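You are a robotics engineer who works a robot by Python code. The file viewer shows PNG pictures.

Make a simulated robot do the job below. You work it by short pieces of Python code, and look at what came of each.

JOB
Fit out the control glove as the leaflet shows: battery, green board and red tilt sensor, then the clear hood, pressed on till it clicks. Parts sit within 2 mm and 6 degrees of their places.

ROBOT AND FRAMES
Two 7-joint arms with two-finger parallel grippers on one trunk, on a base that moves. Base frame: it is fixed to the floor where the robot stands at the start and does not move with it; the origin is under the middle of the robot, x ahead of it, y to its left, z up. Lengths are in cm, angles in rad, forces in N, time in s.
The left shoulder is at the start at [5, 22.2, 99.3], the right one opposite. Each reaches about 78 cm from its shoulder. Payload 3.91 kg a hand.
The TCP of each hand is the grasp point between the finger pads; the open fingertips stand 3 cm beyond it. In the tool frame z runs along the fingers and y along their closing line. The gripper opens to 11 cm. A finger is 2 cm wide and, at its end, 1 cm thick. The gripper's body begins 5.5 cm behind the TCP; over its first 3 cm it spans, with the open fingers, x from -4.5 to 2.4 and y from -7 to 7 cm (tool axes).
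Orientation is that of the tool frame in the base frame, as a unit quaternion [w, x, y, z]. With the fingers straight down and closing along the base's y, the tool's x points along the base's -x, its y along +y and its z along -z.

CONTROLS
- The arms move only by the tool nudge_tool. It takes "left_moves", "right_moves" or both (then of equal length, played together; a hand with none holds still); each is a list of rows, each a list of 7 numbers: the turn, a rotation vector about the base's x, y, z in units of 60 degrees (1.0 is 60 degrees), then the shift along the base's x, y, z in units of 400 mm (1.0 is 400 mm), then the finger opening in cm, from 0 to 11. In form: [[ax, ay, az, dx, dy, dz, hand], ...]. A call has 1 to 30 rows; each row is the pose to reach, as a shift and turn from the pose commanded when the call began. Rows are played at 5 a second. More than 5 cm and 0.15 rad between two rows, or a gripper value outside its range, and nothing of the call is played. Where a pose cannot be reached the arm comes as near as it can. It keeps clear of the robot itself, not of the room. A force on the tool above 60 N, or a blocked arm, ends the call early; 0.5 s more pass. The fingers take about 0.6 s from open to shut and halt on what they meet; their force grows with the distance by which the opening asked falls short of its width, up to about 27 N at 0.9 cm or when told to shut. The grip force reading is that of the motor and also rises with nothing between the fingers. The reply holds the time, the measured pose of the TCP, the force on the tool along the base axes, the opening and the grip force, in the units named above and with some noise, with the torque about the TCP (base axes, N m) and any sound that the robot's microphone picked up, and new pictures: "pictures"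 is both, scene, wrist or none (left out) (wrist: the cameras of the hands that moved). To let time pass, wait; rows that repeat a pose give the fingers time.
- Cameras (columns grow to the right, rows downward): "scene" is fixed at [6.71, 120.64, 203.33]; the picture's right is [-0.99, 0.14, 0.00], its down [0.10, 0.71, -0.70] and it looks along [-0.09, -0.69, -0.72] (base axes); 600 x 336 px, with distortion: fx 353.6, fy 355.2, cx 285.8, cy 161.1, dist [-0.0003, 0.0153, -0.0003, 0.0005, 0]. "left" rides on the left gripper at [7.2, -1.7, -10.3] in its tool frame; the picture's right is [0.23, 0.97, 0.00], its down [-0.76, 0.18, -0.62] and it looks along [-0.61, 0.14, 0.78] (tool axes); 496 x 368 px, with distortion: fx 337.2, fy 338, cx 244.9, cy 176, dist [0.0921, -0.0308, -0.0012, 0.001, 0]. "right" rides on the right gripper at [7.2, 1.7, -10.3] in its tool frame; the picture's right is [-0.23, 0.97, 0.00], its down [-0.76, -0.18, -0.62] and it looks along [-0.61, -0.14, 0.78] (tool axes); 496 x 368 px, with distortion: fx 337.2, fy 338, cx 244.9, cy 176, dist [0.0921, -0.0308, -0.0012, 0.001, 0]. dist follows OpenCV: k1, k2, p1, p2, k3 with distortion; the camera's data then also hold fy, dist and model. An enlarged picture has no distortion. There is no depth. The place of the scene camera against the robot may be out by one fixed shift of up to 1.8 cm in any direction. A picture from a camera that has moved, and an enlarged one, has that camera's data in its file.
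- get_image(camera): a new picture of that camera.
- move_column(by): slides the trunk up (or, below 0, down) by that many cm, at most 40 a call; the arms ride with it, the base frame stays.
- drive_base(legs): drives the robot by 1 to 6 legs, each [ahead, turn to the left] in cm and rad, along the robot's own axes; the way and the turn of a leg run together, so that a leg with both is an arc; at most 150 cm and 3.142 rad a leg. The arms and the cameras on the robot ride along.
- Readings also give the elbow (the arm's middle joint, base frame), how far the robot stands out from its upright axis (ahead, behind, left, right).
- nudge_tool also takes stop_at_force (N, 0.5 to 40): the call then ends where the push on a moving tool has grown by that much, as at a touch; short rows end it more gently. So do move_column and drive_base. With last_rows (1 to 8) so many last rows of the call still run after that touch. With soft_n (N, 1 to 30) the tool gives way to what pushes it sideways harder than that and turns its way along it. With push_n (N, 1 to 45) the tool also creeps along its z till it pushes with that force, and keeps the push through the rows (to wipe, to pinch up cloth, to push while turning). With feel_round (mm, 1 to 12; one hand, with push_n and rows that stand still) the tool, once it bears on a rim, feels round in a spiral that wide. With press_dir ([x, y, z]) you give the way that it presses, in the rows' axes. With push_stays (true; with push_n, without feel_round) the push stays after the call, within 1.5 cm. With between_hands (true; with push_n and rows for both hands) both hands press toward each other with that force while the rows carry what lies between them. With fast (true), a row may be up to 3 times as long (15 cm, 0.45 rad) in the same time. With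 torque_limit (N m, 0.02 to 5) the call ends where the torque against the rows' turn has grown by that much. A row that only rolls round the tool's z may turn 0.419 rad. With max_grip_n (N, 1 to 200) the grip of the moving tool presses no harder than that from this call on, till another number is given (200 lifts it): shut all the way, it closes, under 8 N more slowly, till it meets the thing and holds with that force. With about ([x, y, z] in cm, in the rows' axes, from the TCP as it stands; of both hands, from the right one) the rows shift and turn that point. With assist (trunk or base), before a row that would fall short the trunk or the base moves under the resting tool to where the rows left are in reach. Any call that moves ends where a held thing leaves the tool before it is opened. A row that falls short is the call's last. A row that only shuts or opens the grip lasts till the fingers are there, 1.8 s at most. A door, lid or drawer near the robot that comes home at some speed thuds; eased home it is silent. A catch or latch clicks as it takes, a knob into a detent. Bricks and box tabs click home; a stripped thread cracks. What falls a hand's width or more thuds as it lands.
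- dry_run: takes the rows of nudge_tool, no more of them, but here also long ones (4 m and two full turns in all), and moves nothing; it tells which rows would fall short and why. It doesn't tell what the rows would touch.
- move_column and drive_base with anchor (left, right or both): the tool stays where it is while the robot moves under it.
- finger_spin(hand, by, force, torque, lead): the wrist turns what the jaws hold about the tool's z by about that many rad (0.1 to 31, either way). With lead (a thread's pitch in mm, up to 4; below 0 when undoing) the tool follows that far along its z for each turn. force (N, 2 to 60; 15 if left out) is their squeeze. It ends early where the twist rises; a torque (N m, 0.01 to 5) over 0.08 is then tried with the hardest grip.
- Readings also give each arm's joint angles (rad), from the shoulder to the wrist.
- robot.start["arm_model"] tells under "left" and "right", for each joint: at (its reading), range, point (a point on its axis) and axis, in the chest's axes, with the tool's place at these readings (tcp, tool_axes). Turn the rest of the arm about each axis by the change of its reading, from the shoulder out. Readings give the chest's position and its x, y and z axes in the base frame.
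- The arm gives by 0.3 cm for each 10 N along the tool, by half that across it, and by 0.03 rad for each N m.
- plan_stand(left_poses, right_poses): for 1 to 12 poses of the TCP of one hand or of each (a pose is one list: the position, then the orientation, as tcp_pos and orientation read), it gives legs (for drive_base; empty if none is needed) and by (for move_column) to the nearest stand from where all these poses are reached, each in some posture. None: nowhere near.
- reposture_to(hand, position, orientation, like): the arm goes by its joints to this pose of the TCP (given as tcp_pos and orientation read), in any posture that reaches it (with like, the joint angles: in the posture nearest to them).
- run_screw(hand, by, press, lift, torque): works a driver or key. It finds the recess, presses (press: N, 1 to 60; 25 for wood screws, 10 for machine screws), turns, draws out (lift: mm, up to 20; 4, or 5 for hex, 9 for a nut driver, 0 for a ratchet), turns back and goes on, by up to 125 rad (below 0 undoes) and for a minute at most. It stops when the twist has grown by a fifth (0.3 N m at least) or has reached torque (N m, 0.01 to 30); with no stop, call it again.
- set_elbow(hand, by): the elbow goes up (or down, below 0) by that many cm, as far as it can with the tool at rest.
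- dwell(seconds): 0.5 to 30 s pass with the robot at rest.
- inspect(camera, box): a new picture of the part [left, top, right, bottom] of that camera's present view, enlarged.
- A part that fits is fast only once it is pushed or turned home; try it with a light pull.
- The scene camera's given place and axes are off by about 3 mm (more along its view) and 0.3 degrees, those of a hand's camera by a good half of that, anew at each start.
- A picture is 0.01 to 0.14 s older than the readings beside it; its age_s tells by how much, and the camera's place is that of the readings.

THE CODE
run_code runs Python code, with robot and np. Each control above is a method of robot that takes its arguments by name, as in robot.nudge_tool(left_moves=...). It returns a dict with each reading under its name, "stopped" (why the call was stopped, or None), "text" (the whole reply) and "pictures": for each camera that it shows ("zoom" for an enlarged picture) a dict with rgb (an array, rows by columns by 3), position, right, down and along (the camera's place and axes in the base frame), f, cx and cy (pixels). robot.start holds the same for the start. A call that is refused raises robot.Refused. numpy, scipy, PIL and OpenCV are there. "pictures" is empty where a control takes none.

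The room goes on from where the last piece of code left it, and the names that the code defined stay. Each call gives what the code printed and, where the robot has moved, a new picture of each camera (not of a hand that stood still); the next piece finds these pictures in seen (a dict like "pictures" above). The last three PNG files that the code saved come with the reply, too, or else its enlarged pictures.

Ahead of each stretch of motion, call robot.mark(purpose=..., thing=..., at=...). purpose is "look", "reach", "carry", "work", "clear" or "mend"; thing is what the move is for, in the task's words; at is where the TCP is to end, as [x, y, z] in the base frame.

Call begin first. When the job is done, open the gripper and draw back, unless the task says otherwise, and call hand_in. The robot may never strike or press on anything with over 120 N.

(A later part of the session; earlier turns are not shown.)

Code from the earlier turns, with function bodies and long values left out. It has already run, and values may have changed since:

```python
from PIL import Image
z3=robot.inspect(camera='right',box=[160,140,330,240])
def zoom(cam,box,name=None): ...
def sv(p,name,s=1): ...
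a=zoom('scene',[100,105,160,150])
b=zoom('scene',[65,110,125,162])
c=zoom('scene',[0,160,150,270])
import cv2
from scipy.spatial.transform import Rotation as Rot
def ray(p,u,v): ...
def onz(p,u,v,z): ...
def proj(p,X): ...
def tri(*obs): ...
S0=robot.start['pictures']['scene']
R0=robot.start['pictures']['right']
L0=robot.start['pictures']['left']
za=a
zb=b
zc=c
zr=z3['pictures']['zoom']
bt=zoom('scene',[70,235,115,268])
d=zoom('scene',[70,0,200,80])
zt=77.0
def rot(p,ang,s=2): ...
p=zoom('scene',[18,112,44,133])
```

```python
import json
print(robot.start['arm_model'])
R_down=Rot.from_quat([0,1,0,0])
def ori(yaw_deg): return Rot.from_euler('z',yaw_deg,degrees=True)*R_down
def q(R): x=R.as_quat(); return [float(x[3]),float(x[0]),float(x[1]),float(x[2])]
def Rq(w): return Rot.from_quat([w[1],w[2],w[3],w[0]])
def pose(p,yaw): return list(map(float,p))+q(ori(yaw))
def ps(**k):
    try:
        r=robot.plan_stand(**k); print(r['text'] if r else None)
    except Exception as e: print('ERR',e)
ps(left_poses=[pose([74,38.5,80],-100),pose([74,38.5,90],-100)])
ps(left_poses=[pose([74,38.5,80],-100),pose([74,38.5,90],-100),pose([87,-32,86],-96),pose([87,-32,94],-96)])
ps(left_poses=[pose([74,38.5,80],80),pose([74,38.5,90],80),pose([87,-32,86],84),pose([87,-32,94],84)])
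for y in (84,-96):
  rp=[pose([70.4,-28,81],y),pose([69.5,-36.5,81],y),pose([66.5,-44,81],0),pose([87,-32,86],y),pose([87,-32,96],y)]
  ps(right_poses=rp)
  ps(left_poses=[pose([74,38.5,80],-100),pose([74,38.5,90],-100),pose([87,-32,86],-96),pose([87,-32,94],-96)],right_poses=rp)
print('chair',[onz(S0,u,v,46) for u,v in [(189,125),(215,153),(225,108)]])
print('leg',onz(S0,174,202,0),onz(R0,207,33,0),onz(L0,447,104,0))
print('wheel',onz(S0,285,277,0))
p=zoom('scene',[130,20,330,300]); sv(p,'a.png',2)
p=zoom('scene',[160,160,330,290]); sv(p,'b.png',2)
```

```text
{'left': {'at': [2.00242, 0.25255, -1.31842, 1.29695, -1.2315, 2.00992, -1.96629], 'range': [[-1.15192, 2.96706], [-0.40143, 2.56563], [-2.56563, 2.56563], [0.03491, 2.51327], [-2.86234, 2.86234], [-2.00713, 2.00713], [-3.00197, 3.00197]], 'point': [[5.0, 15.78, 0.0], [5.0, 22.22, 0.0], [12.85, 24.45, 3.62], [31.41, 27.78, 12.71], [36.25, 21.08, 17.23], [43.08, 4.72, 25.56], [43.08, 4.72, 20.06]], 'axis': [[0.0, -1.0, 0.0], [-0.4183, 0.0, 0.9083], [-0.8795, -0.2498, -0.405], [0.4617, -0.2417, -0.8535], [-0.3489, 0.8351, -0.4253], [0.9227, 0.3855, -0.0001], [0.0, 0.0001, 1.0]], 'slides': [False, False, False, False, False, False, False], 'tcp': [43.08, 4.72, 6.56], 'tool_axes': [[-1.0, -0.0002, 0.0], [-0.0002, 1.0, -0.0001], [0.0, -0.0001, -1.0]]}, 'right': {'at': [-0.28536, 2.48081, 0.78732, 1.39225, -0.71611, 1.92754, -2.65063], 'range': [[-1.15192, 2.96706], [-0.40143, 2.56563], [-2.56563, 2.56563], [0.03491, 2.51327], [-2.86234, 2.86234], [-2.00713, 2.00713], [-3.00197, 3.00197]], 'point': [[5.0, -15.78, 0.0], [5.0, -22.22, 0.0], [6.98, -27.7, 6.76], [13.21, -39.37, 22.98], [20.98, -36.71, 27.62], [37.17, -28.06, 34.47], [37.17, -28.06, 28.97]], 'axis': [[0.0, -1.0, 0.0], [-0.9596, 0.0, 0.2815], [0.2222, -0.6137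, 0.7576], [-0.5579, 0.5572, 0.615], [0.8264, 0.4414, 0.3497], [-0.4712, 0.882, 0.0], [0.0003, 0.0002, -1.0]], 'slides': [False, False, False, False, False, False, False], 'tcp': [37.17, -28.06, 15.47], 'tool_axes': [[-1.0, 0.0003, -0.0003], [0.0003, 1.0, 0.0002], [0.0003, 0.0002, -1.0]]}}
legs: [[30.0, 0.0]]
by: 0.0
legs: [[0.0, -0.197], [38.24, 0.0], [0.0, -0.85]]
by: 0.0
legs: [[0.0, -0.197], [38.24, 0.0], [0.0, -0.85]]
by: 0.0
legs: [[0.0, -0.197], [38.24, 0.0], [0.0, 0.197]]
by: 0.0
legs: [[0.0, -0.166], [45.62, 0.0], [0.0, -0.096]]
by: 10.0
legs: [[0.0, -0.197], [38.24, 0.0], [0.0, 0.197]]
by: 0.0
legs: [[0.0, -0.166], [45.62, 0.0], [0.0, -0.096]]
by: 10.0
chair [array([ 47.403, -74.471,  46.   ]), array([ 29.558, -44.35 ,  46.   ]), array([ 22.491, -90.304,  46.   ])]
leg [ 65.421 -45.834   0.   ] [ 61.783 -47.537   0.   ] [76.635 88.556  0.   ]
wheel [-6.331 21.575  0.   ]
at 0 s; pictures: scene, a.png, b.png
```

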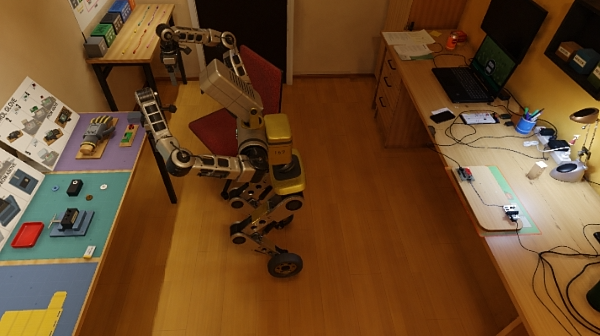

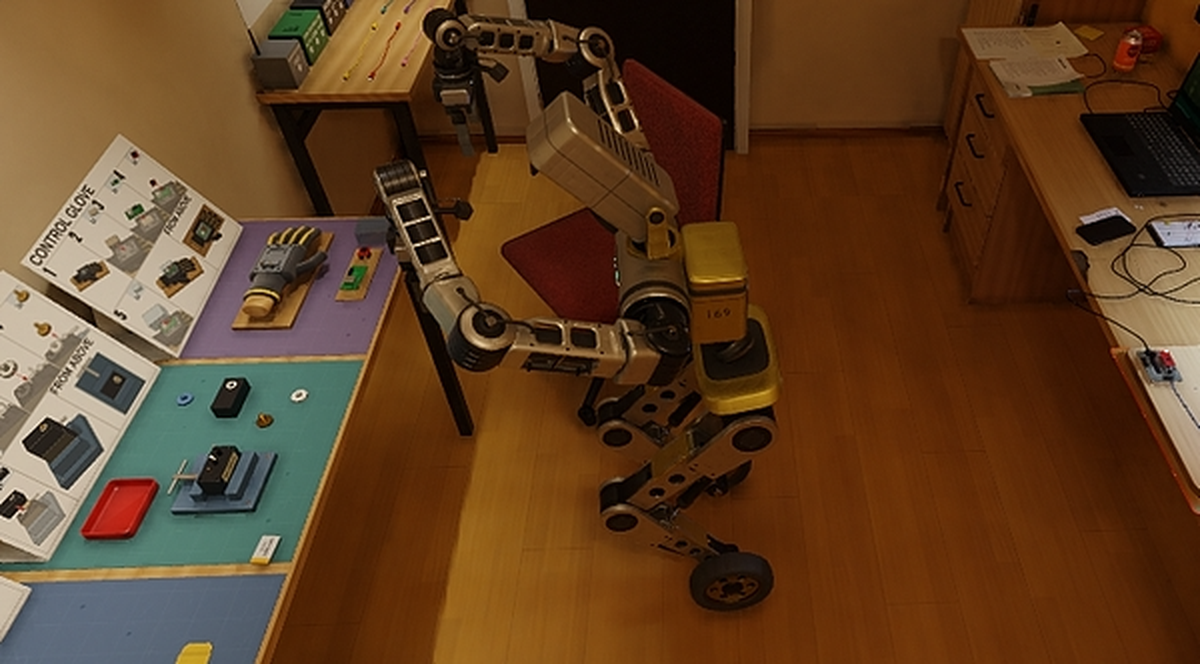

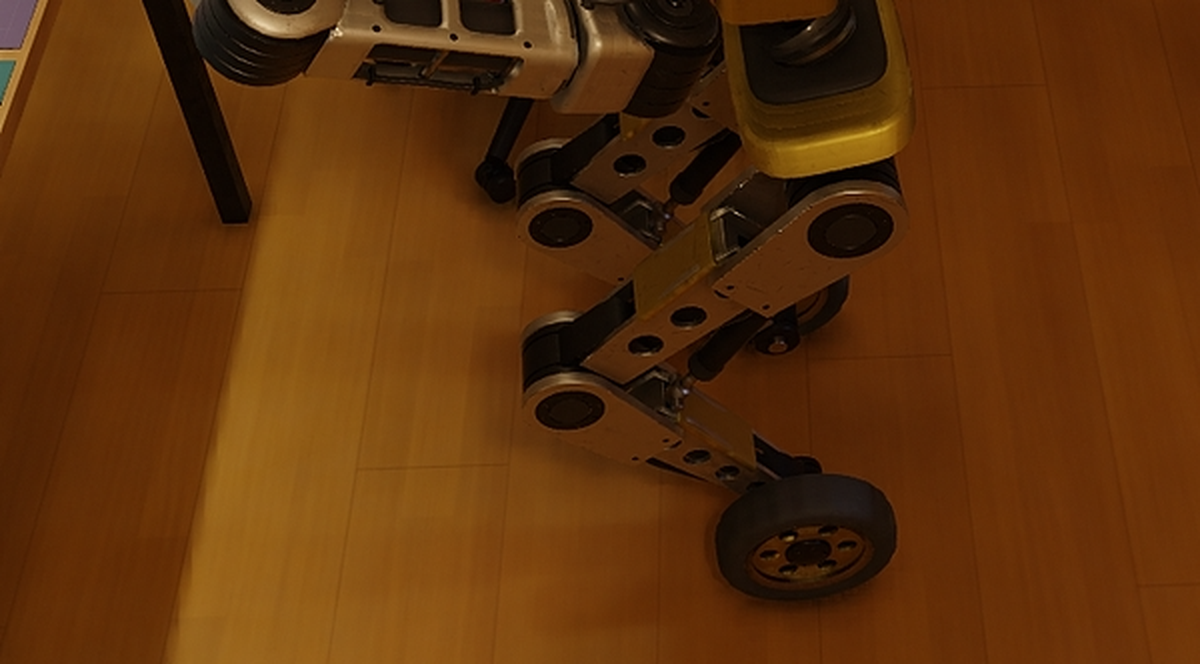

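```python
from scipy.optimize import least_squares
AM=robot.start['arm_model']
def fk(h,qv):
    m=AM[h];R=np.eye(3);t=np.zeros(3);pts=[]
    for i in range(7):
        p=np.array(m['point'][i]);ax=np.array(m['axis'][i]);ax=ax/np.linalg.norm(ax)
        pts.append(R@p+t)
        Ri=Rot.from_rotvec(ax*(qv[i]-m['at'][i])).as_matrix()
        t=t+R@(p-Ri@p);R=R@Ri
    return R@np.array(m['tcp'])+t,R@np.array(m['tool_axes']).T,np.array(pts)
def ik(h,P,Rw,stand,q0,zc=99.3):
    Rb=Rot.from_euler('z',stand[2]);Pl=Rb.inv().apply(np.array(P,float)-[stand[0],stand[1],zc]);Rl=(Rb.inv()*Rw)
    rg=np.array(AM[h]['range']);q0=np.clip(q0,rg[:,0]+1e-3,rg[:,1]-1e-3)
    def f(x):
        p,R,_=fk(h,x);return np.r_[p-Pl,30*(Rot.from_matrix(R)*Rl.inv()).as_rotvec(),0.1*(x-q0)]
    s=least_squares(f,q0,bounds=(rg[:,0],rg[:,1]))
    return s.x,np.linalg.norm(s.fun[:6]),Rb.apply(fk(h,s.x)[2][3])+[stand[0],stand[1],zc]
def sim(h,stand,wps):
    qv=np.array(AM[h]['at']);Rb=Rot.from_euler('z',stand[2])
    p=Rb.apply(AM[h]['tcp'])+[stand[0],stand[1],99.3];y=np.degrees(stand[2])
    for P,Y in wps:
        me=0
        for s in np.linspace(0,1,12)[1:]:
            qv,e,el=ik(h,p+(np.array(P)-p)*s,ori(y+(Y-y)*s),stand,qv);me=max(me,e)
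        p=np.array(P,float);y=Y;print(h,P,Y,qv.round(2),round(me,2),el.round(0))
st=(42.8,-8.7,-0.4)
for Y in (-100,80): sim('left',st,[([74,38.5,92],Y),([74,38.5,80],Y),([74,38.5,94],Y),([87,-32,94],Y),([87,-32,86],Y)])
for Y in (-96,84): sim('right',st,[([70.4,-28,90],Y),([70.4,-28,81],Y),([87,-32,94],Y),([87,-32,86],Y),([69.5,-36.5,81],Y),([66.5,-44,82],0)])
```

```text
left [74, 38.5, 92] -100 [ 2.97  1.48 -2.24  2.51 -0.84  2.01 -3.  ] 29.47 [ 69.  36. 103.]
left [74, 38.5, 80] -100 [-0.24  2.57 -1.39  2.03 -2.86 -0.53 -3.  ] 30.14 [ 69.  24. 122.]
left [74, 38.5, 94] -100 [-0.26  2.57 -1.51  1.54 -2.86 -1.19 -3.  ] 9.32 [ 69.  24. 122.]
left [87, -32, 94] -100 [-0.63  2.57  0.45  2.11 -2.86 -0.23 -1.65] 29.4 [ 77.  18. 119.]
left [87, -32, 86] -100 [-1.15  2.57  1.29  1.96 -1.41  1.16 -3.  ] 29.27 [ 84.  14. 109.]
left [74, 38.5, 92] 80 [ 1.57  2.33 -1.16  1.97 -1.4   1.94 -1.68] 9.7 [ 47.  38. 100.]
left [74, 38.5, 80] 80 [ 1.65  2.41 -1.6   2.05 -1.61  1.62 -1.71] 0.0 [45. 38. 98.]
left [74, 38.5, 94] 80 [ 1.54  2.31 -1.08  1.94 -1.37  2.   -1.67] 0.0 [ 48.  38. 101.]
left [87, -32, 94] 80 [ 1.73 -0.06 -1.31  0.96 -1.58  1.87 -0.31] 0.0 [ 81.  -5. 105.]
left [87, -32, 86] 80 [ 1.59 -0.01 -1.38  1.08 -1.65  1.75 -0.26] 0.0 [ 83.  -4. 100.]
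right [70.4, -28, 90] -96 [-1.15  2.57  1.48  2.1  -1.2   1.5  -0.37] 0.96 [ 55. -54. 110.]
right [70.4, -28, 81] -96 [-1.15  2.57  1.18  2.19 -1.37  1.21 -0.35] 2.22 [ 55. -54. 109.]
right [87, -32, 94] -96 [-1.15  2.57  1.43  1.65 -1.22  1.49 -0.8 ] 8.38 [ 55. -54. 110.]
right [87, -32, 86] -96 [-1.15  2.57  1.23  1.73 -1.25  1.28 -0.79] 8.51 [ 55. -54. 109.]
right [69.5, -36.5, 81] -96 [-1.12  2.39  1.09  2.16 -1.38  1.26 -0.57] 7.26 [ 51. -57. 108.]
right [66.5, -44, 82] 0 [-1.12  2.09  1.11  2.18 -1.42  1.4  -2.48] 0.0 [ 43. -60. 106.]
right [70.4, -28, 90] 84 [-1.15  2.57  1.56  2.39 -1.32  1.47 -3.  ] 9.57 [ 55. -54. 110.]
right [70.4, -28, 81] 84 [-1.15  2.57  1.18  2.45 -1.64  1.18 -3.  ] 9.47 [ 55. -54. 109.]
right [87, -32, 94] 84 [-1.15  2.57  1.46  2.16 -1.55  1.36 -3.  ] 20.66 [ 55. -54. 110.]
right [87, -32, 86] 84 [-1.15  2.57  1.17  2.2  -1.78  1.11 -3.  ] 20.52 [ 55. -54. 109.]
right [69.5, -36.5, 81] 84 [-0.96  2.57  0.82  2.49 -1.8   0.99 -3.  ] 18.21 [ 53. -53. 113.]
right [66.5, -44, 82] 0 [-1.1   2.09  1.09  2.18 -1.42  1.39 -2.48] 8.87 [ 43. -60. 106.]
at 0 s; pictures: none, as the robot has not moved
```

```python
def dry(h,stand,wps,show=True):
    Rb=Rot.from_euler('z',stand[2]);p0=np.array(robot.start[h+'_tcp_pos']);rows=[]
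    for P,Y in wps:
        pl=Rb.inv().apply(np.array(P,float)-[stand[0],stand[1],0]);yl=Y-np.degrees(stand[2])
        rows.append([0,0,yl/60]+list((pl-p0)/40)+[6])
    r=robot.dry_run(**{h+'_moves':rows})
    if show: print(h,stand,r['text'])
    return r
def arc(L,t): return (L*np.sin(t)/t,L*(1-np.cos(t))/t,t)
WL=[([74,38.5,92],80),([74,38.5,80],80),([74,38.5,94],80),([87,-32,94],84),([87,-32,86],84),([87,-32,94],84)]
def WP(Y): return [([70.4,-28,90],Y),([70.4,-28,81],Y),([70.4,-28,90],Y),([87,-32,94],Y),([87,-32,86],Y),([87,-32,94],Y),([69.5,-36.5,90],Y),([69.5,-36.5,81],Y),([87,-32,96],Y),([66.5,-44,92],0),([66.5,-44,81],0),([66.5,-44,92],0),([87,-32,96],Y)]
for st in [arc(44,-0.4),arc(44,-0.26),arc(42,-0.55),arc(42,-0.7)]:
    st=tuple(np.round(st,2))
    dry('left',st,WL+WP(84)); dry('right',st,WP(-96))
print(tri((za,530/2,429/2),(zr,352,192)), tri((za,528/2,482/2),(zr,403.5,178.5)), tri((za,615/2,296/2),(zr,237,192)))
```

```text
left (np.float64(42.84), np.float64(-8.68), np.float64(-0.4)) left hand would fall short: row 1, 2, 3, 4, 16, 17, 18, 19 (row 1: joint 1, 6 at its end (1 is at the shoulder); short by 27.4 cm and 0.803 rad; another posture of the arm reaches the last pose; with assist the robot looks for a place from which the rows are in reach)
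right (np.float64(42.84), np.float64(-8.68), np.float64(-0.4)) right hand would fall short: row 1, 2, 3, 4, 5, 6, 7, 9, 10, 13 (row 1: joint 1, 2 at its end (1 is at the shoulder); short by 2.1 cm and 0.07 rad; another posture of the arm reaches the last pose; with assist the robot looks for a place from which the rows are in reach)
left (np.float64(43.51), np.float64(-5.69), np.float64(-0.26)) left hand would fall short: row 1, 2, 3, 4, 5, 6, 10, 11, 12, 13, 14, 15, 16, 17, 18, 19 (row 1: joint 1, 6 at its end (1 is at the shoulder); short by 18.3 cm and 0.559 rad; the last pose is in reach with the trunk moved by 10.0 cm; with assist the robot looks for a place from which the rows are in reach)
right (np.float64(43.51), np.float64(-5.69), np.float64(-0.26)) right hand would fall short: row 4, 5, 6, 9, 13 (row 4: joint 1, 2 at its end (1 is at the shoulder); short by 2.1 cm and 0.0 rad; another posture of the arm reaches the last pose; with assist the robot looks for a place from which the rows are in reach)
left (np.float64(39.91), np.float64(-11.26), np.float64(-0.55)) left hand would fall short: row 1, 2, 3, 4 (row 1: joint 1, 6 at its end (1 is at the shoulder); short by 35.7 cm and 0.995 rad; another posture of the arm reaches the last pose; with assist the robot looks for a place from which the rows are in reach)
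right (np.float64(39.91), np.float64(-11.26), np.float64(-0.55)) right hand would fall short: row 1, 2, 3, 4, 5, 6, 7, 8, 9, 10, 13 (row 1: joint 2 at its end (1 is at the shoulder); short by 14.6 cm and 0.419 rad; the last pose is in reach with the trunk moved by 15.0 cm; with assist the robot looks for a place from which the rows are in reach)
left (np.float64(38.65), np.float64(-14.11), np.float64(-0.7)) left hand would fall short: row 1, 2, 3, 4 (row 1: joint 1, 6 at its end (1 is at the shoulder); short by 43.9 cm and 1.169 rad; another posture of the arm reaches the last pose; with assist the robot looks for a place from which the rows are in reach)
right (np.float64(38.65), np.float64(-14.11), np.float64(-0.7)) right hand would fall short: row 1, 2, 3, 4, 5, 6, 7, 8, 9, 10, 11, 12, 13 (row 1: joint 2 at its end (1 is at the shoulder); short by 24.3 cm and 0.524 rad; no clear posture reaches the last pose from here; it does with the base 10.0 cm ahead and 0.0 to the left and the trunk moved by 15.0; with assist the robot looks for a place from which the rows are in reach)
(array([ 71.172, -29.529,  79.443]), [0.467, 0.467]) (array([ 70.572, -26.281,  79.732]), [0.481, 0.481]) (array([ 69.303, -36.398,  79.689]), [0.441, 0.441])
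at 0 s; pictures: scene
```

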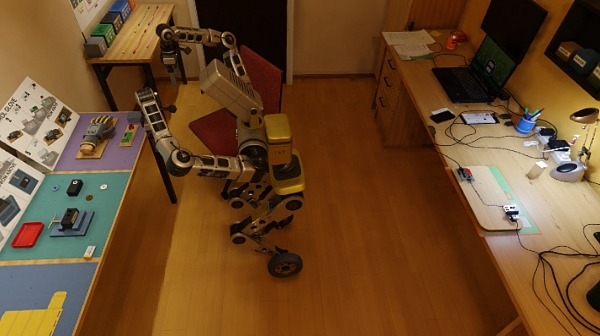

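```python
def up(w,dz): return [([P[0],P[1],P[2]-dz],Y) for P,Y in w]
WL=[([80,10,98],30),([74,38.5,88],80),([74,38.5,80],80),([74,38.5,90],80),([80,0,93],80),([87,-32,92],84),([87,-32,86],84),([87,-32,94],84)]
for st in [arc(44,-0.26),arc(45,-0.33),arc(44,-0.4),arc(44,-0.5),arc(44,-0.6)]:
  st=tuple(float(x) for x in np.round(st,2))
  for dz in (8,13):
    print(st,dz)
    print('   ',dry('left',st,up(WL+WP(84),dz),False)['text'][:190]); print('   ',dry('right',st,up(WP(-96),dz),False)['text'][:190])
```

```text
(43.51, -5.69, -0.26) 8
    left hand would fall short: row 15, 16, 17, 18, 19, 20, 21 (row 15: joint 2 at its end (1 is at the shoulder); short by 9.7 cm and 0.0 rad; another posture of the arm reaches the last pose; 
    right hand would fall short: row 4, 5, 6, 9, 13 (row 4: joint 1, 2 at its end (1 is at the shoulder); short by 2.3 cm and 0.0 rad; another posture of the arm reaches the last pose; with assi
(43.51, -5.69, -0.26) 13
    left hand would fall short: row 7, 15, 16, 17, 18, 19, 20, 21 (row 7: joint 2 at its end (1 is at the shoulder); short by 0.4 cm and 0.0 rad; another posture of the arm reaches the last pose
    right hand would fall short: row 2, 4, 5, 6, 9, 13 (row 2: joint 1, 2 at its end (1 is at the shoulder); short by 3.4 cm and 0.0 rad; another posture of the arm reaches the last pose; with a
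(44.19, -7.36, -0.33) 8
    left hand would fall short: row 18, 19, 20, 21 (row 18: joint 2 at its end (1 is at the shoulder); short by 11.6 cm and 0.716 rad; another posture of the arm reaches the last pose; with assi
    right hand would fall short: row 2, 4, 5, 6, 7, 9, 10, 13 (row 2: joint 1, 2 at its end (1 is at the shoulder); short by 4.3 cm and 0.0 rad; another posture of the arm reaches the last pose;
(44.19, -7.36, -0.33) 13
    left hand would fall short: row 18, 19, 20, 21 (row 18: joint 2 at its end (1 is at the shoulder); short by 11.3 cm and 0.698 rad; another posture of the arm reaches the last pose; with assi
    right hand would fall short: row 1, 2, 3, 4, 5, 6, 7, 9, 10, 13 (row 1: joint 1, 2 at its end (1 is at the shoulder); short by 0.4 cm and 0.017 rad; another posture of the arm reaches the la
(42.84, -8.68, -0.4) 8
    left hand would fall short: row 18, 19, 20, 21 (row 18: joint 2 at its end (1 is at the shoulder); short by 4.7 cm and 0.279 rad; another posture of the arm reaches the last pose; with assis
    right hand would fall short: row 1, 2, 3, 4, 5, 6, 7, 9, 10, 13 (row 1: joint 1, 2 at its end (1 is at the shoulder); short by 3.4 cm and 0.105 rad; another posture of the arm reaches the la
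(42.84, -8.68, -0.4) 13
    left hand would fall short: row 18, 19, 20, 21 (row 18: joint 2 at its end (1 is at the shoulder); short by 4.6 cm and 0.279 rad; another posture of the arm reaches the last pose; with assis
    right hand would fall short: row 1, 2, 3, 4, 5, 6, 7, 8, 9, 10, 13 (row 1: joint 1, 2 at its end (1 is at the shoulder); short by 5.4 cm and 0.157 rad; another posture of the arm reaches the
(42.19, -10.77, -0.5) 8
    every row is in reach
    right hand would fall short: row 1, 2, 3, 4, 5, 6, 7, 8, 9, 10, 13 (row 1: joint 1, 2 at its end (1 is at the shoulder); short by 10.8 cm and 0.297 rad; the last pose is in reach with the tr
(42.19, -10.77, -0.5) 13
    left hand would fall short: row 5 (row 5: joint 4 at its end (1 is at the shoulder); short by 12.3 cm and 0.0 rad; another posture of the arm reaches the last pose; with assist the robot loo
    right hand would fall short: row 1, 2, 3, 4, 5, 6, 7, 8, 9, 10, 11, 13 (row 1: joint 1, 2 at its end (1 is at the shoulder); short by 12.2 cm and 0.297 rad; another posture of the arm reache
(41.41, -12.81, -0.6) 8
    left hand would fall short: row 2, 3, 4, 5 (row 2: joint 2, 6 at its end (1 is at the shoulder); short by 10.0 cm and 0.279 rad; another posture of the arm reaches the last pose; with assist
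    right hand would fall short: row 1, 2, 3, 4, 5, 6, 7, 8, 9, 10, 11, 12, 13 (row 1: joint 1, 2 at its end (1 is at the shoulder); short by 17.9 cm and 0.401 rad; the last pose is in reach wit
(41.41, -12.81, -0.6) 13
    left hand would fall short: row 5 (row 5: joint 4 at its end (1 is at the shoulder); short by 11.0 cm and 0.0 rad; another posture of the arm reaches the last pose; with assist the robot loo
    right hand would fall short: row 1, 2, 3, 4, 5, 6, 7, 8, 9, 10, 11, 12, 13 (row 1: joint 1, 2 at its end (1 is at the shoulder); short by 19.0 cm and 0.401 rad; another posture of the arm re
at 0 s; pictures: scene
```

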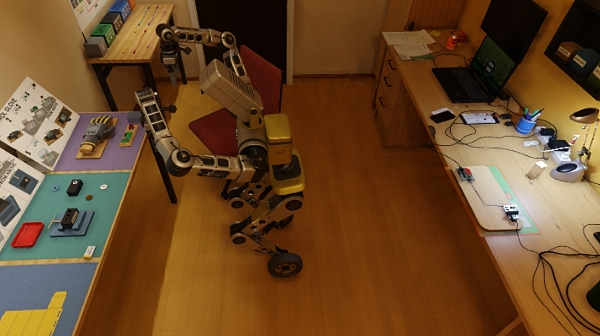

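```python
def ony(p,u,v,y):
    o,d=ray(p,u,v); return o+d*(y-o[1])/d[1]
for y in (12,16,20,24): print(y,'Lknee c',ony(p,285,204,y),'front',ony(p,262,200,y),'Rknee c',ony(p,280,113.5,-y),'Rfront',ony(p,259,80,-y),'hip',ony(p,425,114,y),'wheel',ony(p,404,276,y))
print('leg',onz(p,221/2,223/2,0),onz(p,251/2,222/2,0))
print('caster',onz(p,497/2,200/2,0))
pc=zoom('scene',[175,95,255,185]); sv(pc,'a.png',2)
print('chair corner',onz(R0,45,52,46),onz(R0,45,52,50),tri((R0,45,52),(S0,189,125)))
```

```text
12 Lknee c [18.08  12.    31.716] front [22.755 12.    34.334] Rknee c [ 18.1   -12.     32.698] Rfront [ 21.523 -12.     45.616] hip [-12.246  12.     58.378] wheel [-7.991 12.    -7.538]
16 Lknee c [17.662 16.    38.035] front [22.165 16.    40.556] Rknee c [ 18.443 -16.     27.553] Rfront [ 21.97 -16.    40.86] hip [-11.548  16.     63.715] wheel [-7.45  16.     0.225]
20 Lknee c [17.243 20.    44.353] front [21.574 20.    46.778] Rknee c [ 18.787 -20.     22.407] Rfront [ 22.417 -20.     36.104] hip [-10.85   20.     69.052] wheel [-6.908 20.     7.989]
24 Lknee c [16.825 24.    50.672] front [20.983 24.    53.001] Rknee c [ 19.13  -24.     17.261] Rfront [ 22.863 -24.     31.348] hip [-10.152  24.     74.389] wheel [-6.367 24.    15.753]
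leg [ 67.323 -44.552   0.   ] [ 63.171 -44.162   0.   ]
caster [ 28.935 -43.418   0.   ]
chair corner [ 46.245 -76.715  46.   ] [ 45.42  -74.178  50.   ] (array([ 47.711, -79.15 ,  42.173]), [0.666, 0.666])
at 0 s; pictures: a.png
```

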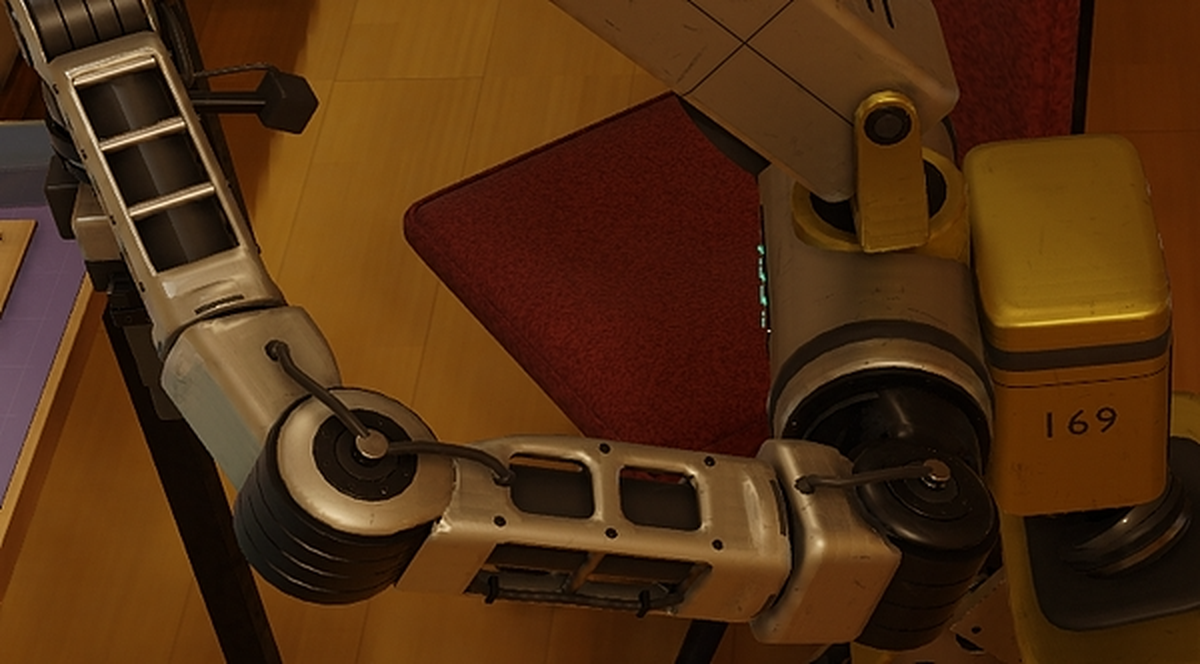

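```python
robot.mark(purpose='reach',thing='battery',at=[74,38.5,80])
r=robot.move_column(by=8); print(r['stopped'])
r=robot.drive_base(legs=[[44,-0.5]]); print(r['text']); last=r
```

```text
None
clock: 4.5
left_tcp_pos: [82.98, -27.11, 113.79]
left_orientation: [0.001, 0.245, 0.97, 0.0]
left_wrist_force: [0.3, 0.5, 0.1]
left_wrist_torque: [0.03, -0.02, 0.01]
left_gripper_width: 11.0
left_gripper_force: 0.2
left_joint angles: [2.002, 0.253, -1.319, 1.299, -1.23, 2.009, -1.965]
left_elbow: [83.49, -1.36, 120.19]
right_tcp_pos: [62.21, -53.13, 122.9]
right_orientation: [0.0, 0.244, 0.97, 0.0]
right_wrist_force: [0.2, -0.1, -0.4]
right_wrist_torque: [0.01, -0.01, -0.02]
right_gripper_width: 11.02
right_gripper_force: 0.0
right_joint angles: [-0.284, 2.48, 0.787, 1.393, -0.717, 1.929, -2.649]
right_elbow: [35.48, -51.99, 130.26]
trunk travel left (down, up): [-31.5, 16.7]
robot x, y, heading: [42.81, -11.0, -0.498]
stands out: [47.6, 29.3, 34.7, 46.8]
chest position: [42.87, -10.91, 107.33]
chest axes: [[0.8802, -0.4746, -0.0003], [0.4746, 0.8802, 0.0], [0.0002, -0.0001, 1.0]]
at 4 s; pictures: scene, right, left
```

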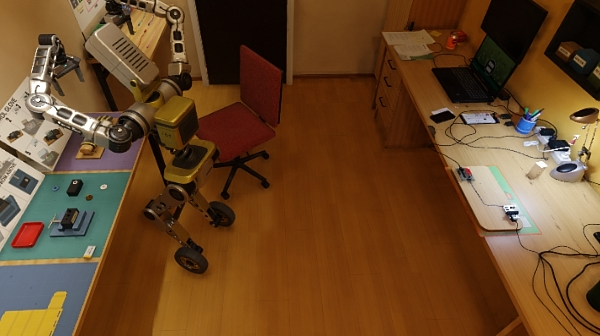

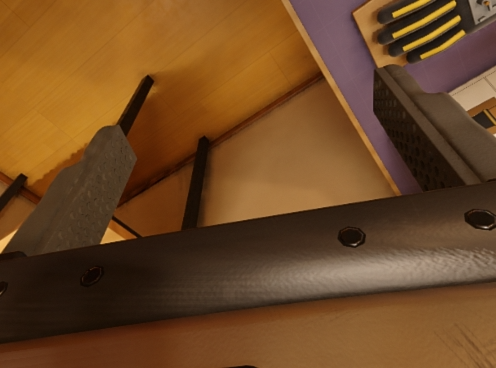

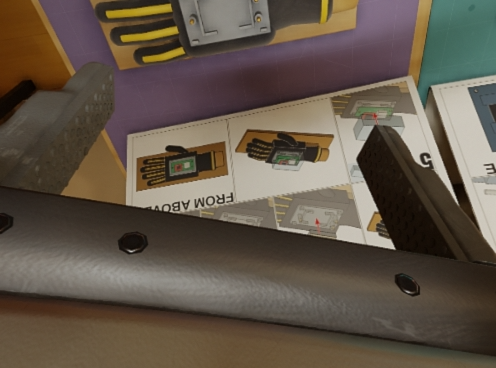

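```python
L1=seen['left'];R1=seen['right']
g1=zoom('left',[175,0,280,60]); sv(g1,'a.png',2.5)
lf=zoom('left',[150,140,215,195]); Image.fromarray(lf['rgb']).rotate(180).resize((1240,920),Image.LANCZOS).save('b.png')
lf2=zoom('left',[250,90,420,190]); Image.fromarray(lf2['rgb']).rotate(180).resize((1240,920),Image.LANCZOS).save('c.png')
print({a:b for a,b in g1.items() if a!='rgb'},g1['rgb'].shape)
```

```text
{'position': array([ 75.67, -25.25, 124.03]), 'right': array([0.262, 0.965, 0.001]), 'down': array([ 0.754, -0.205,  0.624]), 'along': array([ 0.603, -0.163, -0.781]), 'f': 1613.7, 'cx': 329.9, 'cy': 867.7, 'age_s': 0.034} (369, 496, 3)
at 4 s; pictures: a.png, b.png, c.png
```

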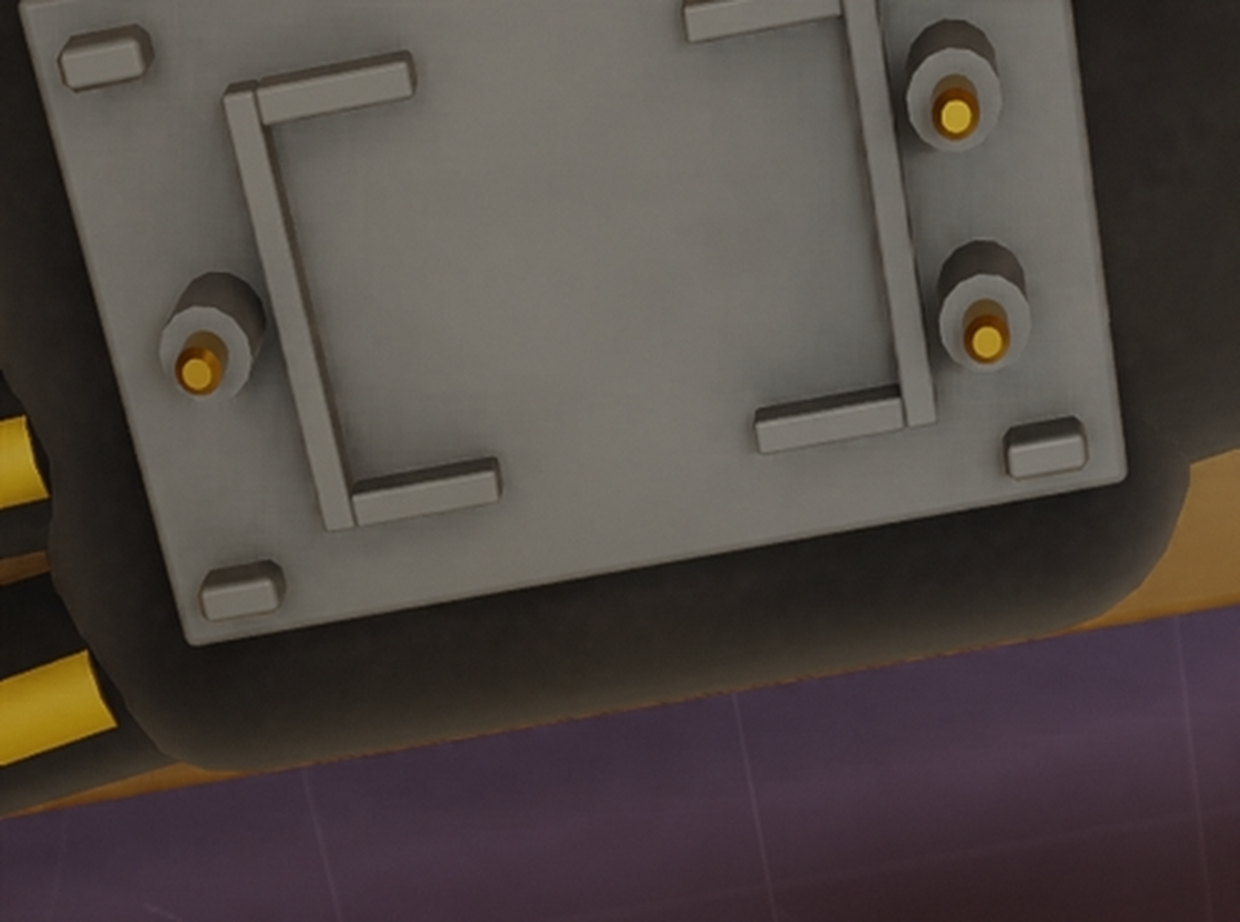

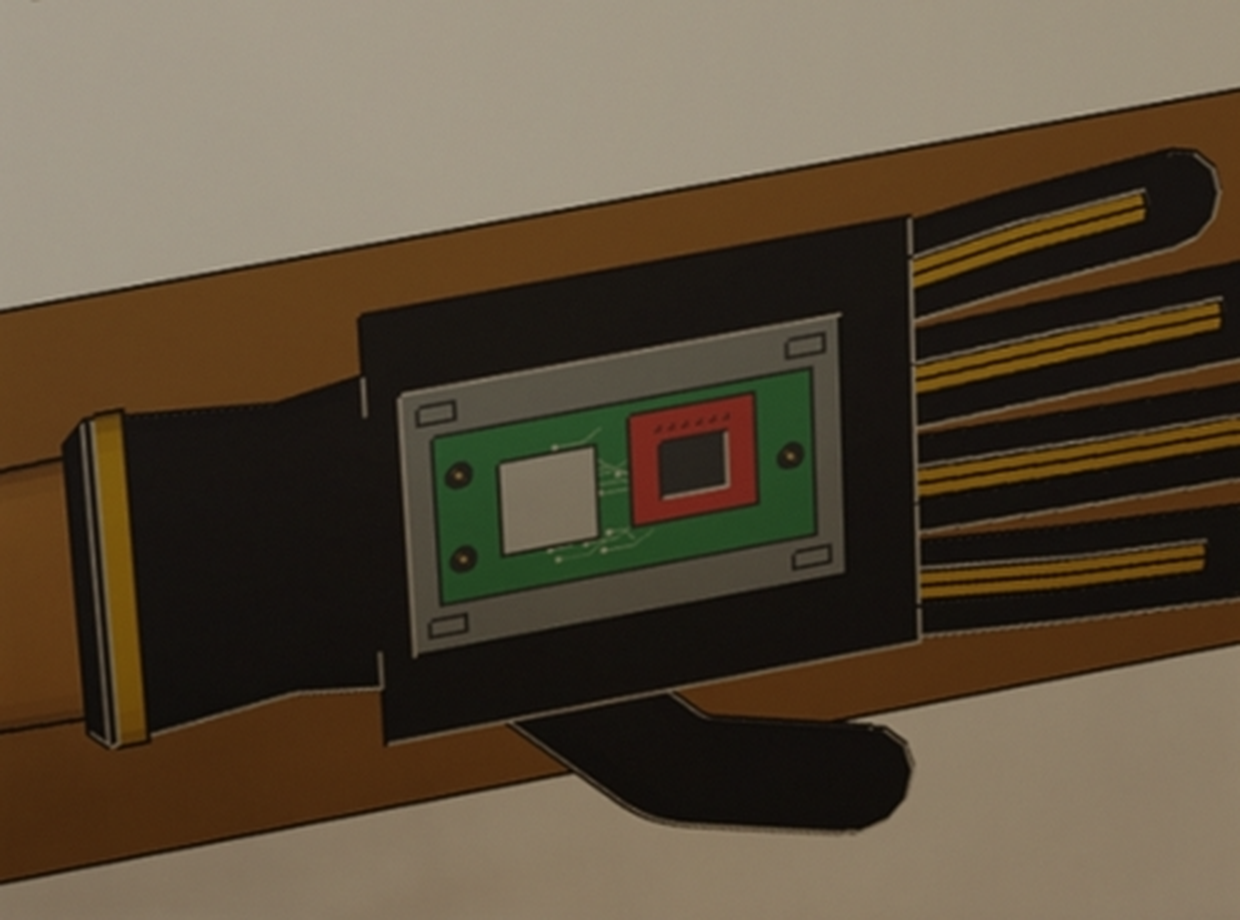

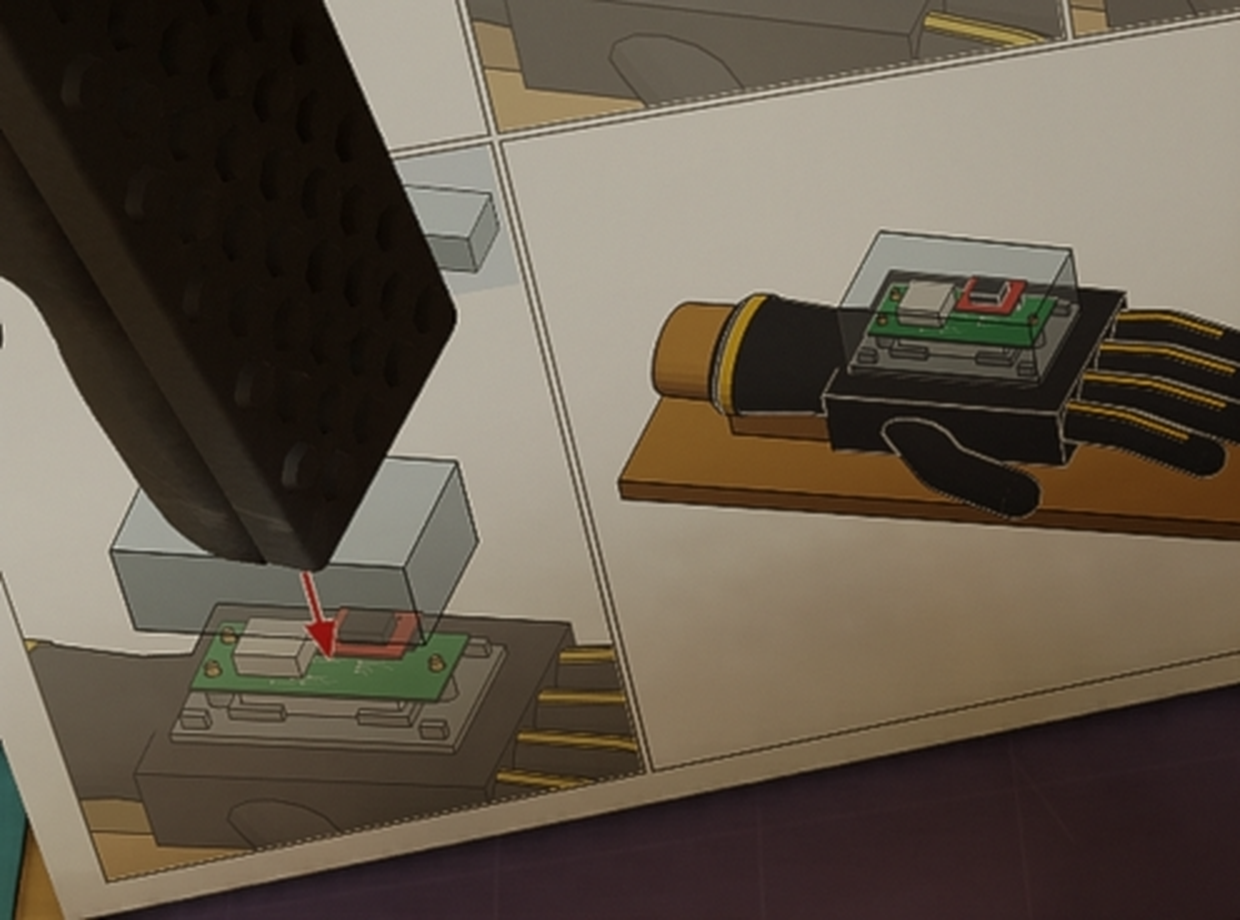

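```python
gr=zoom('right',[436,0,496,44]); sv(gr,'a.png',2.5)
s=2.5
pins_g1=[(986,342),(956,117),(196,374)];pins_zb=[(506,261),(554,260),(589,151)]
for A,B in zip(pins_g1,pins_zb): print(tri((g1,A[0]/s-.3,A[1]/s-.3),(zb,B[0]/2-.25,B[1]/2-.25)))
pairs=[((za,586/2,409/2),(zr,317.5,172)),((za,543/2,539/2),(zr,431,155.5)),((za,490/2,537/2),(zr,430,178.5)),((za,733/2,293/2),(zr,182.5,132.5)),((za,611/2,609/2),(zr,466.5,103)),((za,435/2,611/2),(zr,466.5,182)),((zc,769/2,156/2),(L0,202,212))]+[((zb,B[0]/2-.25,B[1]/2-.25),(g1,A[0]/s-.3,A[1]/s-.3)) for A,B in zip(pins_g1,pins_zb)]
def sh(p,d): p=dict(p);p['position']=np.array(p['position'])+d;return p
def f(d):
    out=[]
    for (p,u,v),o2 in pairs:
        o1,d1=ray(sh(p,d),u,v);o,d2=ray(*o2);n=np.cross(d1,d2);out.append((o1-o)@n/np.linalg.norm(n))
    return np.r_[out,0.1*d]
so=least_squares(f,np.zeros(3));dS=so.x;print(dS,so.fun)
for (p,u,v),o2 in pairs: print(tri((sh(p,dS),u,v),o2))
for z in (77,77.5,78):
  P=np.array([onz(sh(bt,dS),u/2,v/2,z) for u,v in [(515,221),(663,226),(558,452),(408,446)]]);e=P[2]+P[3]-P[0]-P[1]
  print(z,P.mean(0),np.degrees(np.arctan2(e[1],e[0])))
```

```text
(array([ 85.885, -26.094,  87.114]), [0.815, 0.815])
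(array([ 84.06 , -25.902,  87.162]), [0.792, 0.792])
(array([ 84.294, -32.694,  87.199]), [0.808, 0.808])
[-1.783  0.018  0.337] [-0.155 -0.15  -0.079  0.003 -0.086 -0.118  0.518  0.074  0.011  0.027
 -0.178  0.002  0.034]
(array([ 68.265, -31.132,  79.601]), [0.077, 0.077])
(array([ 68.623, -24.329,  79.511]), [0.075, 0.075])
(array([ 70.418, -24.604,  79.554]), [0.039, 0.039])
(array([ 64.534, -38.592,  78.335]), [0.002, 0.002])
(array([ 66.274, -21.783,  78.199]), [0.043, 0.043])
(array([ 72.278, -22.366,  78.343]), [0.059, 0.059])
(array([73.617,  4.844, 78.872]), [0.259, 0.259])
(array([ 85.098, -26.337,  87.219]), [0.037, 0.037])
(array([ 83.3  , -26.17 ,  87.199]), [0.005, 0.005])
(array([ 83.553, -32.986,  87.164]), [0.013, 0.013])
77 [72.956 37.69  77.   ] 80.32594559483525
77.5 [72.687 38.017 77.5  ] 80.32594559483523
78 [72.419 38.345 78.   ] 80.32594559483518
at 4 s; pictures: a.png
```

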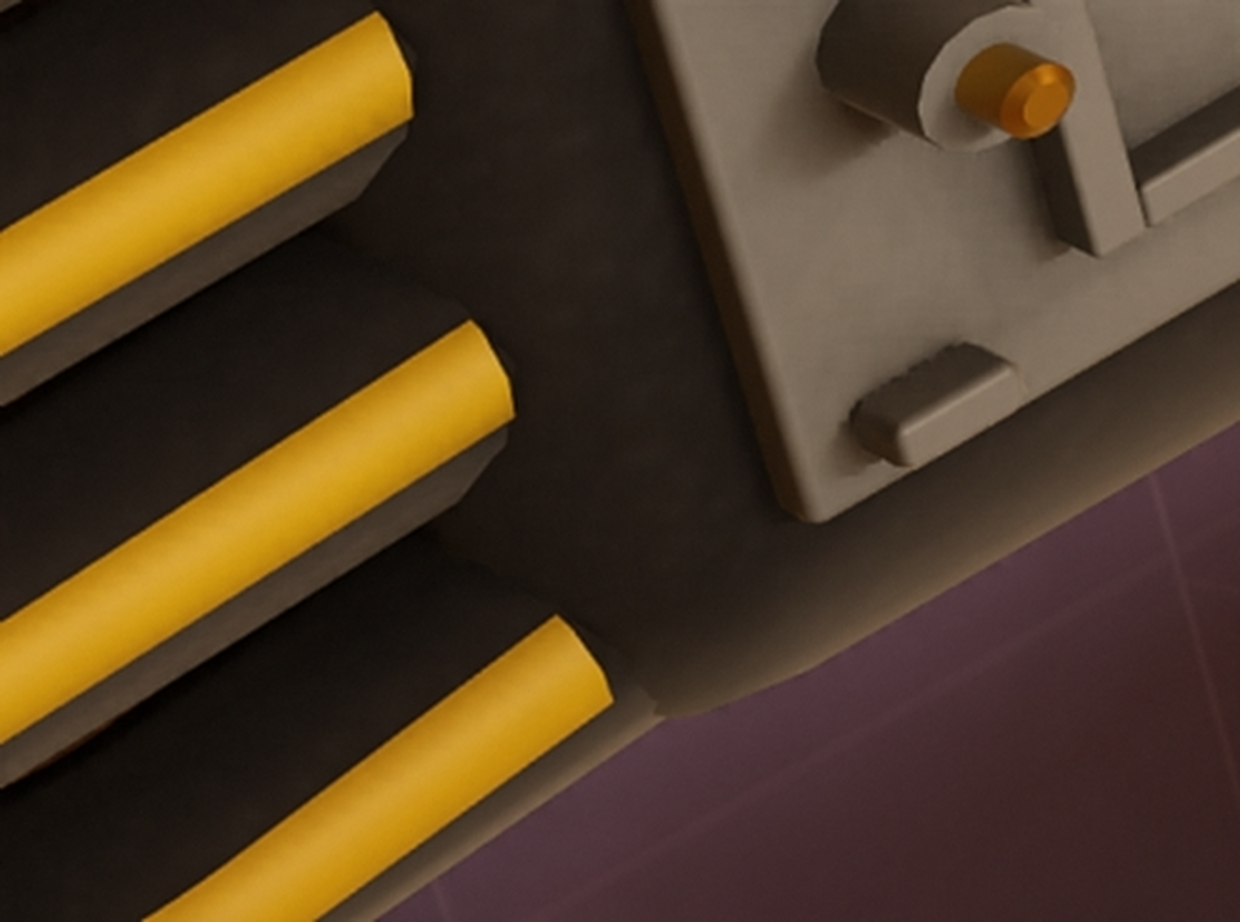

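```python
from scipy.interpolate import PchipInterpolator
print('pin',tri((g1,196/s-.3,374/s-.3),(gr,1047/s-.3,102/s-.3)),'corner',tri((g1,190/s-.3,645/s-.3),(gr,815/s-.3,524/s-.3)))
H='left'
def cur(r=None):
    r=r or last; return np.array(r[H+'_tcp_pos'],float),Rq(r[H+'_orientation'])
def yaw_of(R): return (R*R_down.inv()).as_euler('zyx',degrees=True)
def mkrows(wps,Rt,g0,g1_,vmax=4.5,wmax=0.135,rot_span=(0,1),g_span=(0,1),nmin=3,P0=None,R0_=None):
    p0,r0=cur()
    if P0 is not None:p0=np.array(P0,float)
    if R0_ is not None:r0=R0_
    W=np.vstack([p0]+[np.array(w,float) for w in wps]);d=np.r_[0,np.cumsum(np.maximum(np.linalg.norm(np.diff(W,axis=0),axis=1),1e-6))];d/=d[-1]
    sp=PchipInterpolator(d,W);rv=(Rt*r0.inv()).as_rotvec() if Rt is not None else np.zeros(3)
    for n in range(nmin,31):
        k=np.arange(n)+.5;v=np.minimum(1,np.minimum(k+.3,n-k)/2.5);ss=np.r_[0,np.cumsum(v)/v.sum()]
        P=sp(ss);a=np.clip((ss-rot_span[0])/(rot_span[1]-rot_span[0]),0,1);b=np.clip((ss-g_span[0])/(g_span[1]-g_span[0]),0,1)
        if np.linalg.norm(np.diff(P,axis=0),axis=1).max()<=vmax and np.diff(a).max()*np.linalg.norm(rv)<=wmax:break
    return [[float(x) for x in list(rv*a[i]/(np.pi/3))+list((P[i]-p0)/40)+[g0+(g1_-g0)*b[i]]] for i in range(1,n+1)]
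def show(r):
    p,R=cur(r);print('t',r['clock'],'pos',p,'ypr',yaw_of(R),'F',r[H+'_wrist_force'],'T',r[H+'_wrist_torque'],'w',r[H+'_gripper_width'],'gf',r[H+'_gripper_force'],'stop',r['stopped'])
    ex=[l for l in r['text'].split('\n') if not l.startswith(('left_','right_','clock','trunk','robot x','stands','chest'))]
    print('  q',r[H+'_joint angles'],'chest',r.get('chest position'),ex)
def play(rows,**k):
    global last
    last=robot.nudge_tool(**{H+'_moves':rows},**k);show(last);return last
def chk(rows):
    t=robot.dry_run(**{H+'_moves':rows})['text'];print(len(rows),t);return 'every row' in t
rows=mkrows([[82,8,101],[72,38.9,87]],ori(80.3),11,6,rot_span=(0.05,0.95))
if chk(rows):
    robot.mark(purpose='reach',thing='battery',at=[72,38.9,81.2]); play(rows)
```

```text
pin (array([ 83.837, -33.243,  86.461]), [0.172, 0.172]) corner (array([ 86.549, -34.578,  84.535]), [0.17, 0.17])
19 left hand would fall short: row 17, 18, 19 (row 17: joint 2, 6 at its end (1 is at the shoulder); short by 1.1 cm and 0.035 rad; another posture of the arm reaches the last pose; with assist the robot looks for a place from which the rows are in reach)
at 4 s; pictures: scene
```

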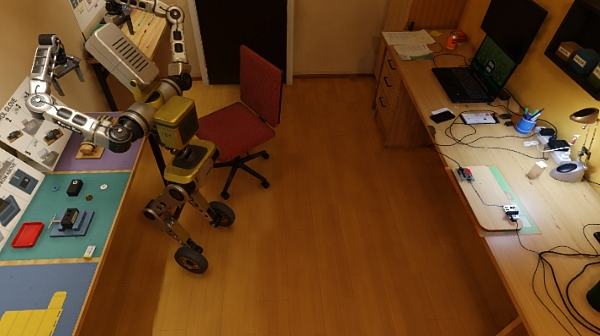

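```python
def longrows(wps,g=6):
    p0,r0=cur();y0=yaw_of(r0)[0]
    return [[0,0,float((Y-y0)/60)]+[float(x) for x in (np.array(P)-p0)/40]+[g] for P,Y in wps]
tail=longrows([([72,38.9,81],80.3),([72,38.9,86],80.3),([76,22,94],81),([82,-5,96],82),([84.2,-29.8,93],84),([84.2,-29.8,87.7],84)])
for wps in ([[82,8,98],[72,38.9,87]],[[80,8,98],[72,38.9,87]],[[77,8,98],[72,38.9,87]],[[85,10,97],[72,38.9,86]],[[78,8,101],[72,38.9,86]],[[74,8,99],[72,38.9,86]]):
  for span in ((0.05,0.95),(0,0.8)):
    rows=mkrows(wps,ori(80.3),11,6,rot_span=span);print(wps,span,end=' ');chk(rows+tail)
```

```text
[[82, 8, 98], [72, 38.9, 87]] (0.05, 0.95) 25 left hand would fall short: row 17, 18, 19, 20, 22, 23, 24, 25 (row 17: joint 2 at its end (1 is at the shoulder); short by 1.2 cm and 0.035 rad; another posture of the arm reaches the last pose; with assist the robot looks for a place from which the rows are in reach)
[[82, 8, 98], [72, 38.9, 87]] (0, 0.8) 26 left hand would fall short: row 18, 19, 20, 21, 23, 24, 25, 26 (row 18: joint 2 at its end (1 is at the shoulder); short by 1.6 cm and 0.0 rad; another posture of the arm reaches the last pose; with assist the robot looks for a place from which the rows are in reach)
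[[80, 8, 98], [72, 38.9, 87]] (0.05, 0.95) 25 left hand would fall short: row 17, 18, 19, 20, 22, 23, 24, 25 (row 17: joint 2, 6 at its end (1 is at the shoulder); short by 2.9 cm and 0.087 rad; another posture of the arm reaches the last pose; with assist the robot looks for a place from which the rows are in reach)
[[80, 8, 98], [72, 38.9, 87]] (0, 0.8) 26 left hand would fall short: row 18, 19, 20, 21, 23, 24, 25, 26 (row 18: joint 2, 6 at its end (1 is at the shoulder); short by 3.1 cm and 0.0 rad; another posture of the arm reaches the last pose; with assist the robot looks for a place from which the rows are in reach)
[[77, 8, 98], [72, 38.9, 87]] (0.05, 0.95) 25 left hand would fall short: row 11, 12, 13, 16, 17, 18, 19, 20, 21, 22 (row 11: joint 4 at its end (1 is at the shoulder); short by 4.3 cm and 0.122 rad; another posture of the arm reaches the last pose; with assist the robot looks for a place from which the rows are in reach)
[[77, 8, 98], [72, 38.9, 87]] (0, 0.8) 26 left hand would fall short: row 11, 12, 13, 14, 17, 18, 19, 20, 21, 22, 23 (row 11: joint 4 at its end (1 is at the shoulder); short by 2.1 cm and 0.07 rad; another posture of the arm reaches the last pose; with assist the robot looks for a place from which the rows are in reach)
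[[85, 10, 97], [72, 38.9, 86]] (0.05, 0.95) 26 left hand would fall short: row 23, 24, 25, 26 (row 23: joint 2 at its end (1 is at the shoulder); short by 16.4 cm and 0.017 rad; another posture of the arm reaches the last pose; with assist the robot looks for a place from which the rows are in reach)
[[85, 10, 97], [72, 38.9, 86]] (0, 0.8) 26 left hand would fall short: row 23, 24, 25, 26 (row 23: joint 2 at its end (1 is at the shoulder); short by 16.4 cm and 0.017 rad; another posture of the arm reaches the last pose; with assist the robot looks for a place from which the rows are in reach)
[[78, 8, 101], [72, 38.9, 86]] (0.05, 0.95) 25 left hand would fall short: row 16, 17, 18, 19, 20, 21, 22 (row 16: joint 2, 6 at its end (1 is at the shoulder); short by 0.6 cm and 0.017 rad; another posture of the arm reaches the last pose; with assist the robot looks for a place from which the rows are in reach)
[[78, 8, 101], [72, 38.9, 86]] (0, 0.8) 26 left hand would fall short: row 17, 18, 19, 20, 21, 22, 23 (row 17: joint 2, 6 at its end (1 is at the shoulder); short by 1.2 cm and 0.0 rad; another posture of the arm reaches the last pose; with assist the robot looks for a place from which the rows are in reach)
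[[74, 8, 99], [72, 38.9, 86]] (0.05, 0.95) 25 left hand would fall short: row 9, 10, 11, 12, 13, 14, 15, 16, 17, 18, 19, 20, 21, 22 (row 9: joint 4 at its end (1 is at the shoulder); short by 1.7 cm and 0.052 rad; another posture of the arm reaches the last pose; with assist the robot looks for a place from which the rows are in reach)
[[74, 8, 99], [72, 38.9, 86]] (0, 0.8) 26 left hand would fall short: row 10, 11, 12, 13, 14, 15, 16, 17, 18, 19, 20, 21, 22, 23 (row 10: joint 4 at its end (1 is at the shoulder); short by 3.7 cm and 0.122 rad; another posture of the arm reaches the last pose; with assist the robot looks for a place from which the rows are in reach)
at 4 s; pictures: scene
```

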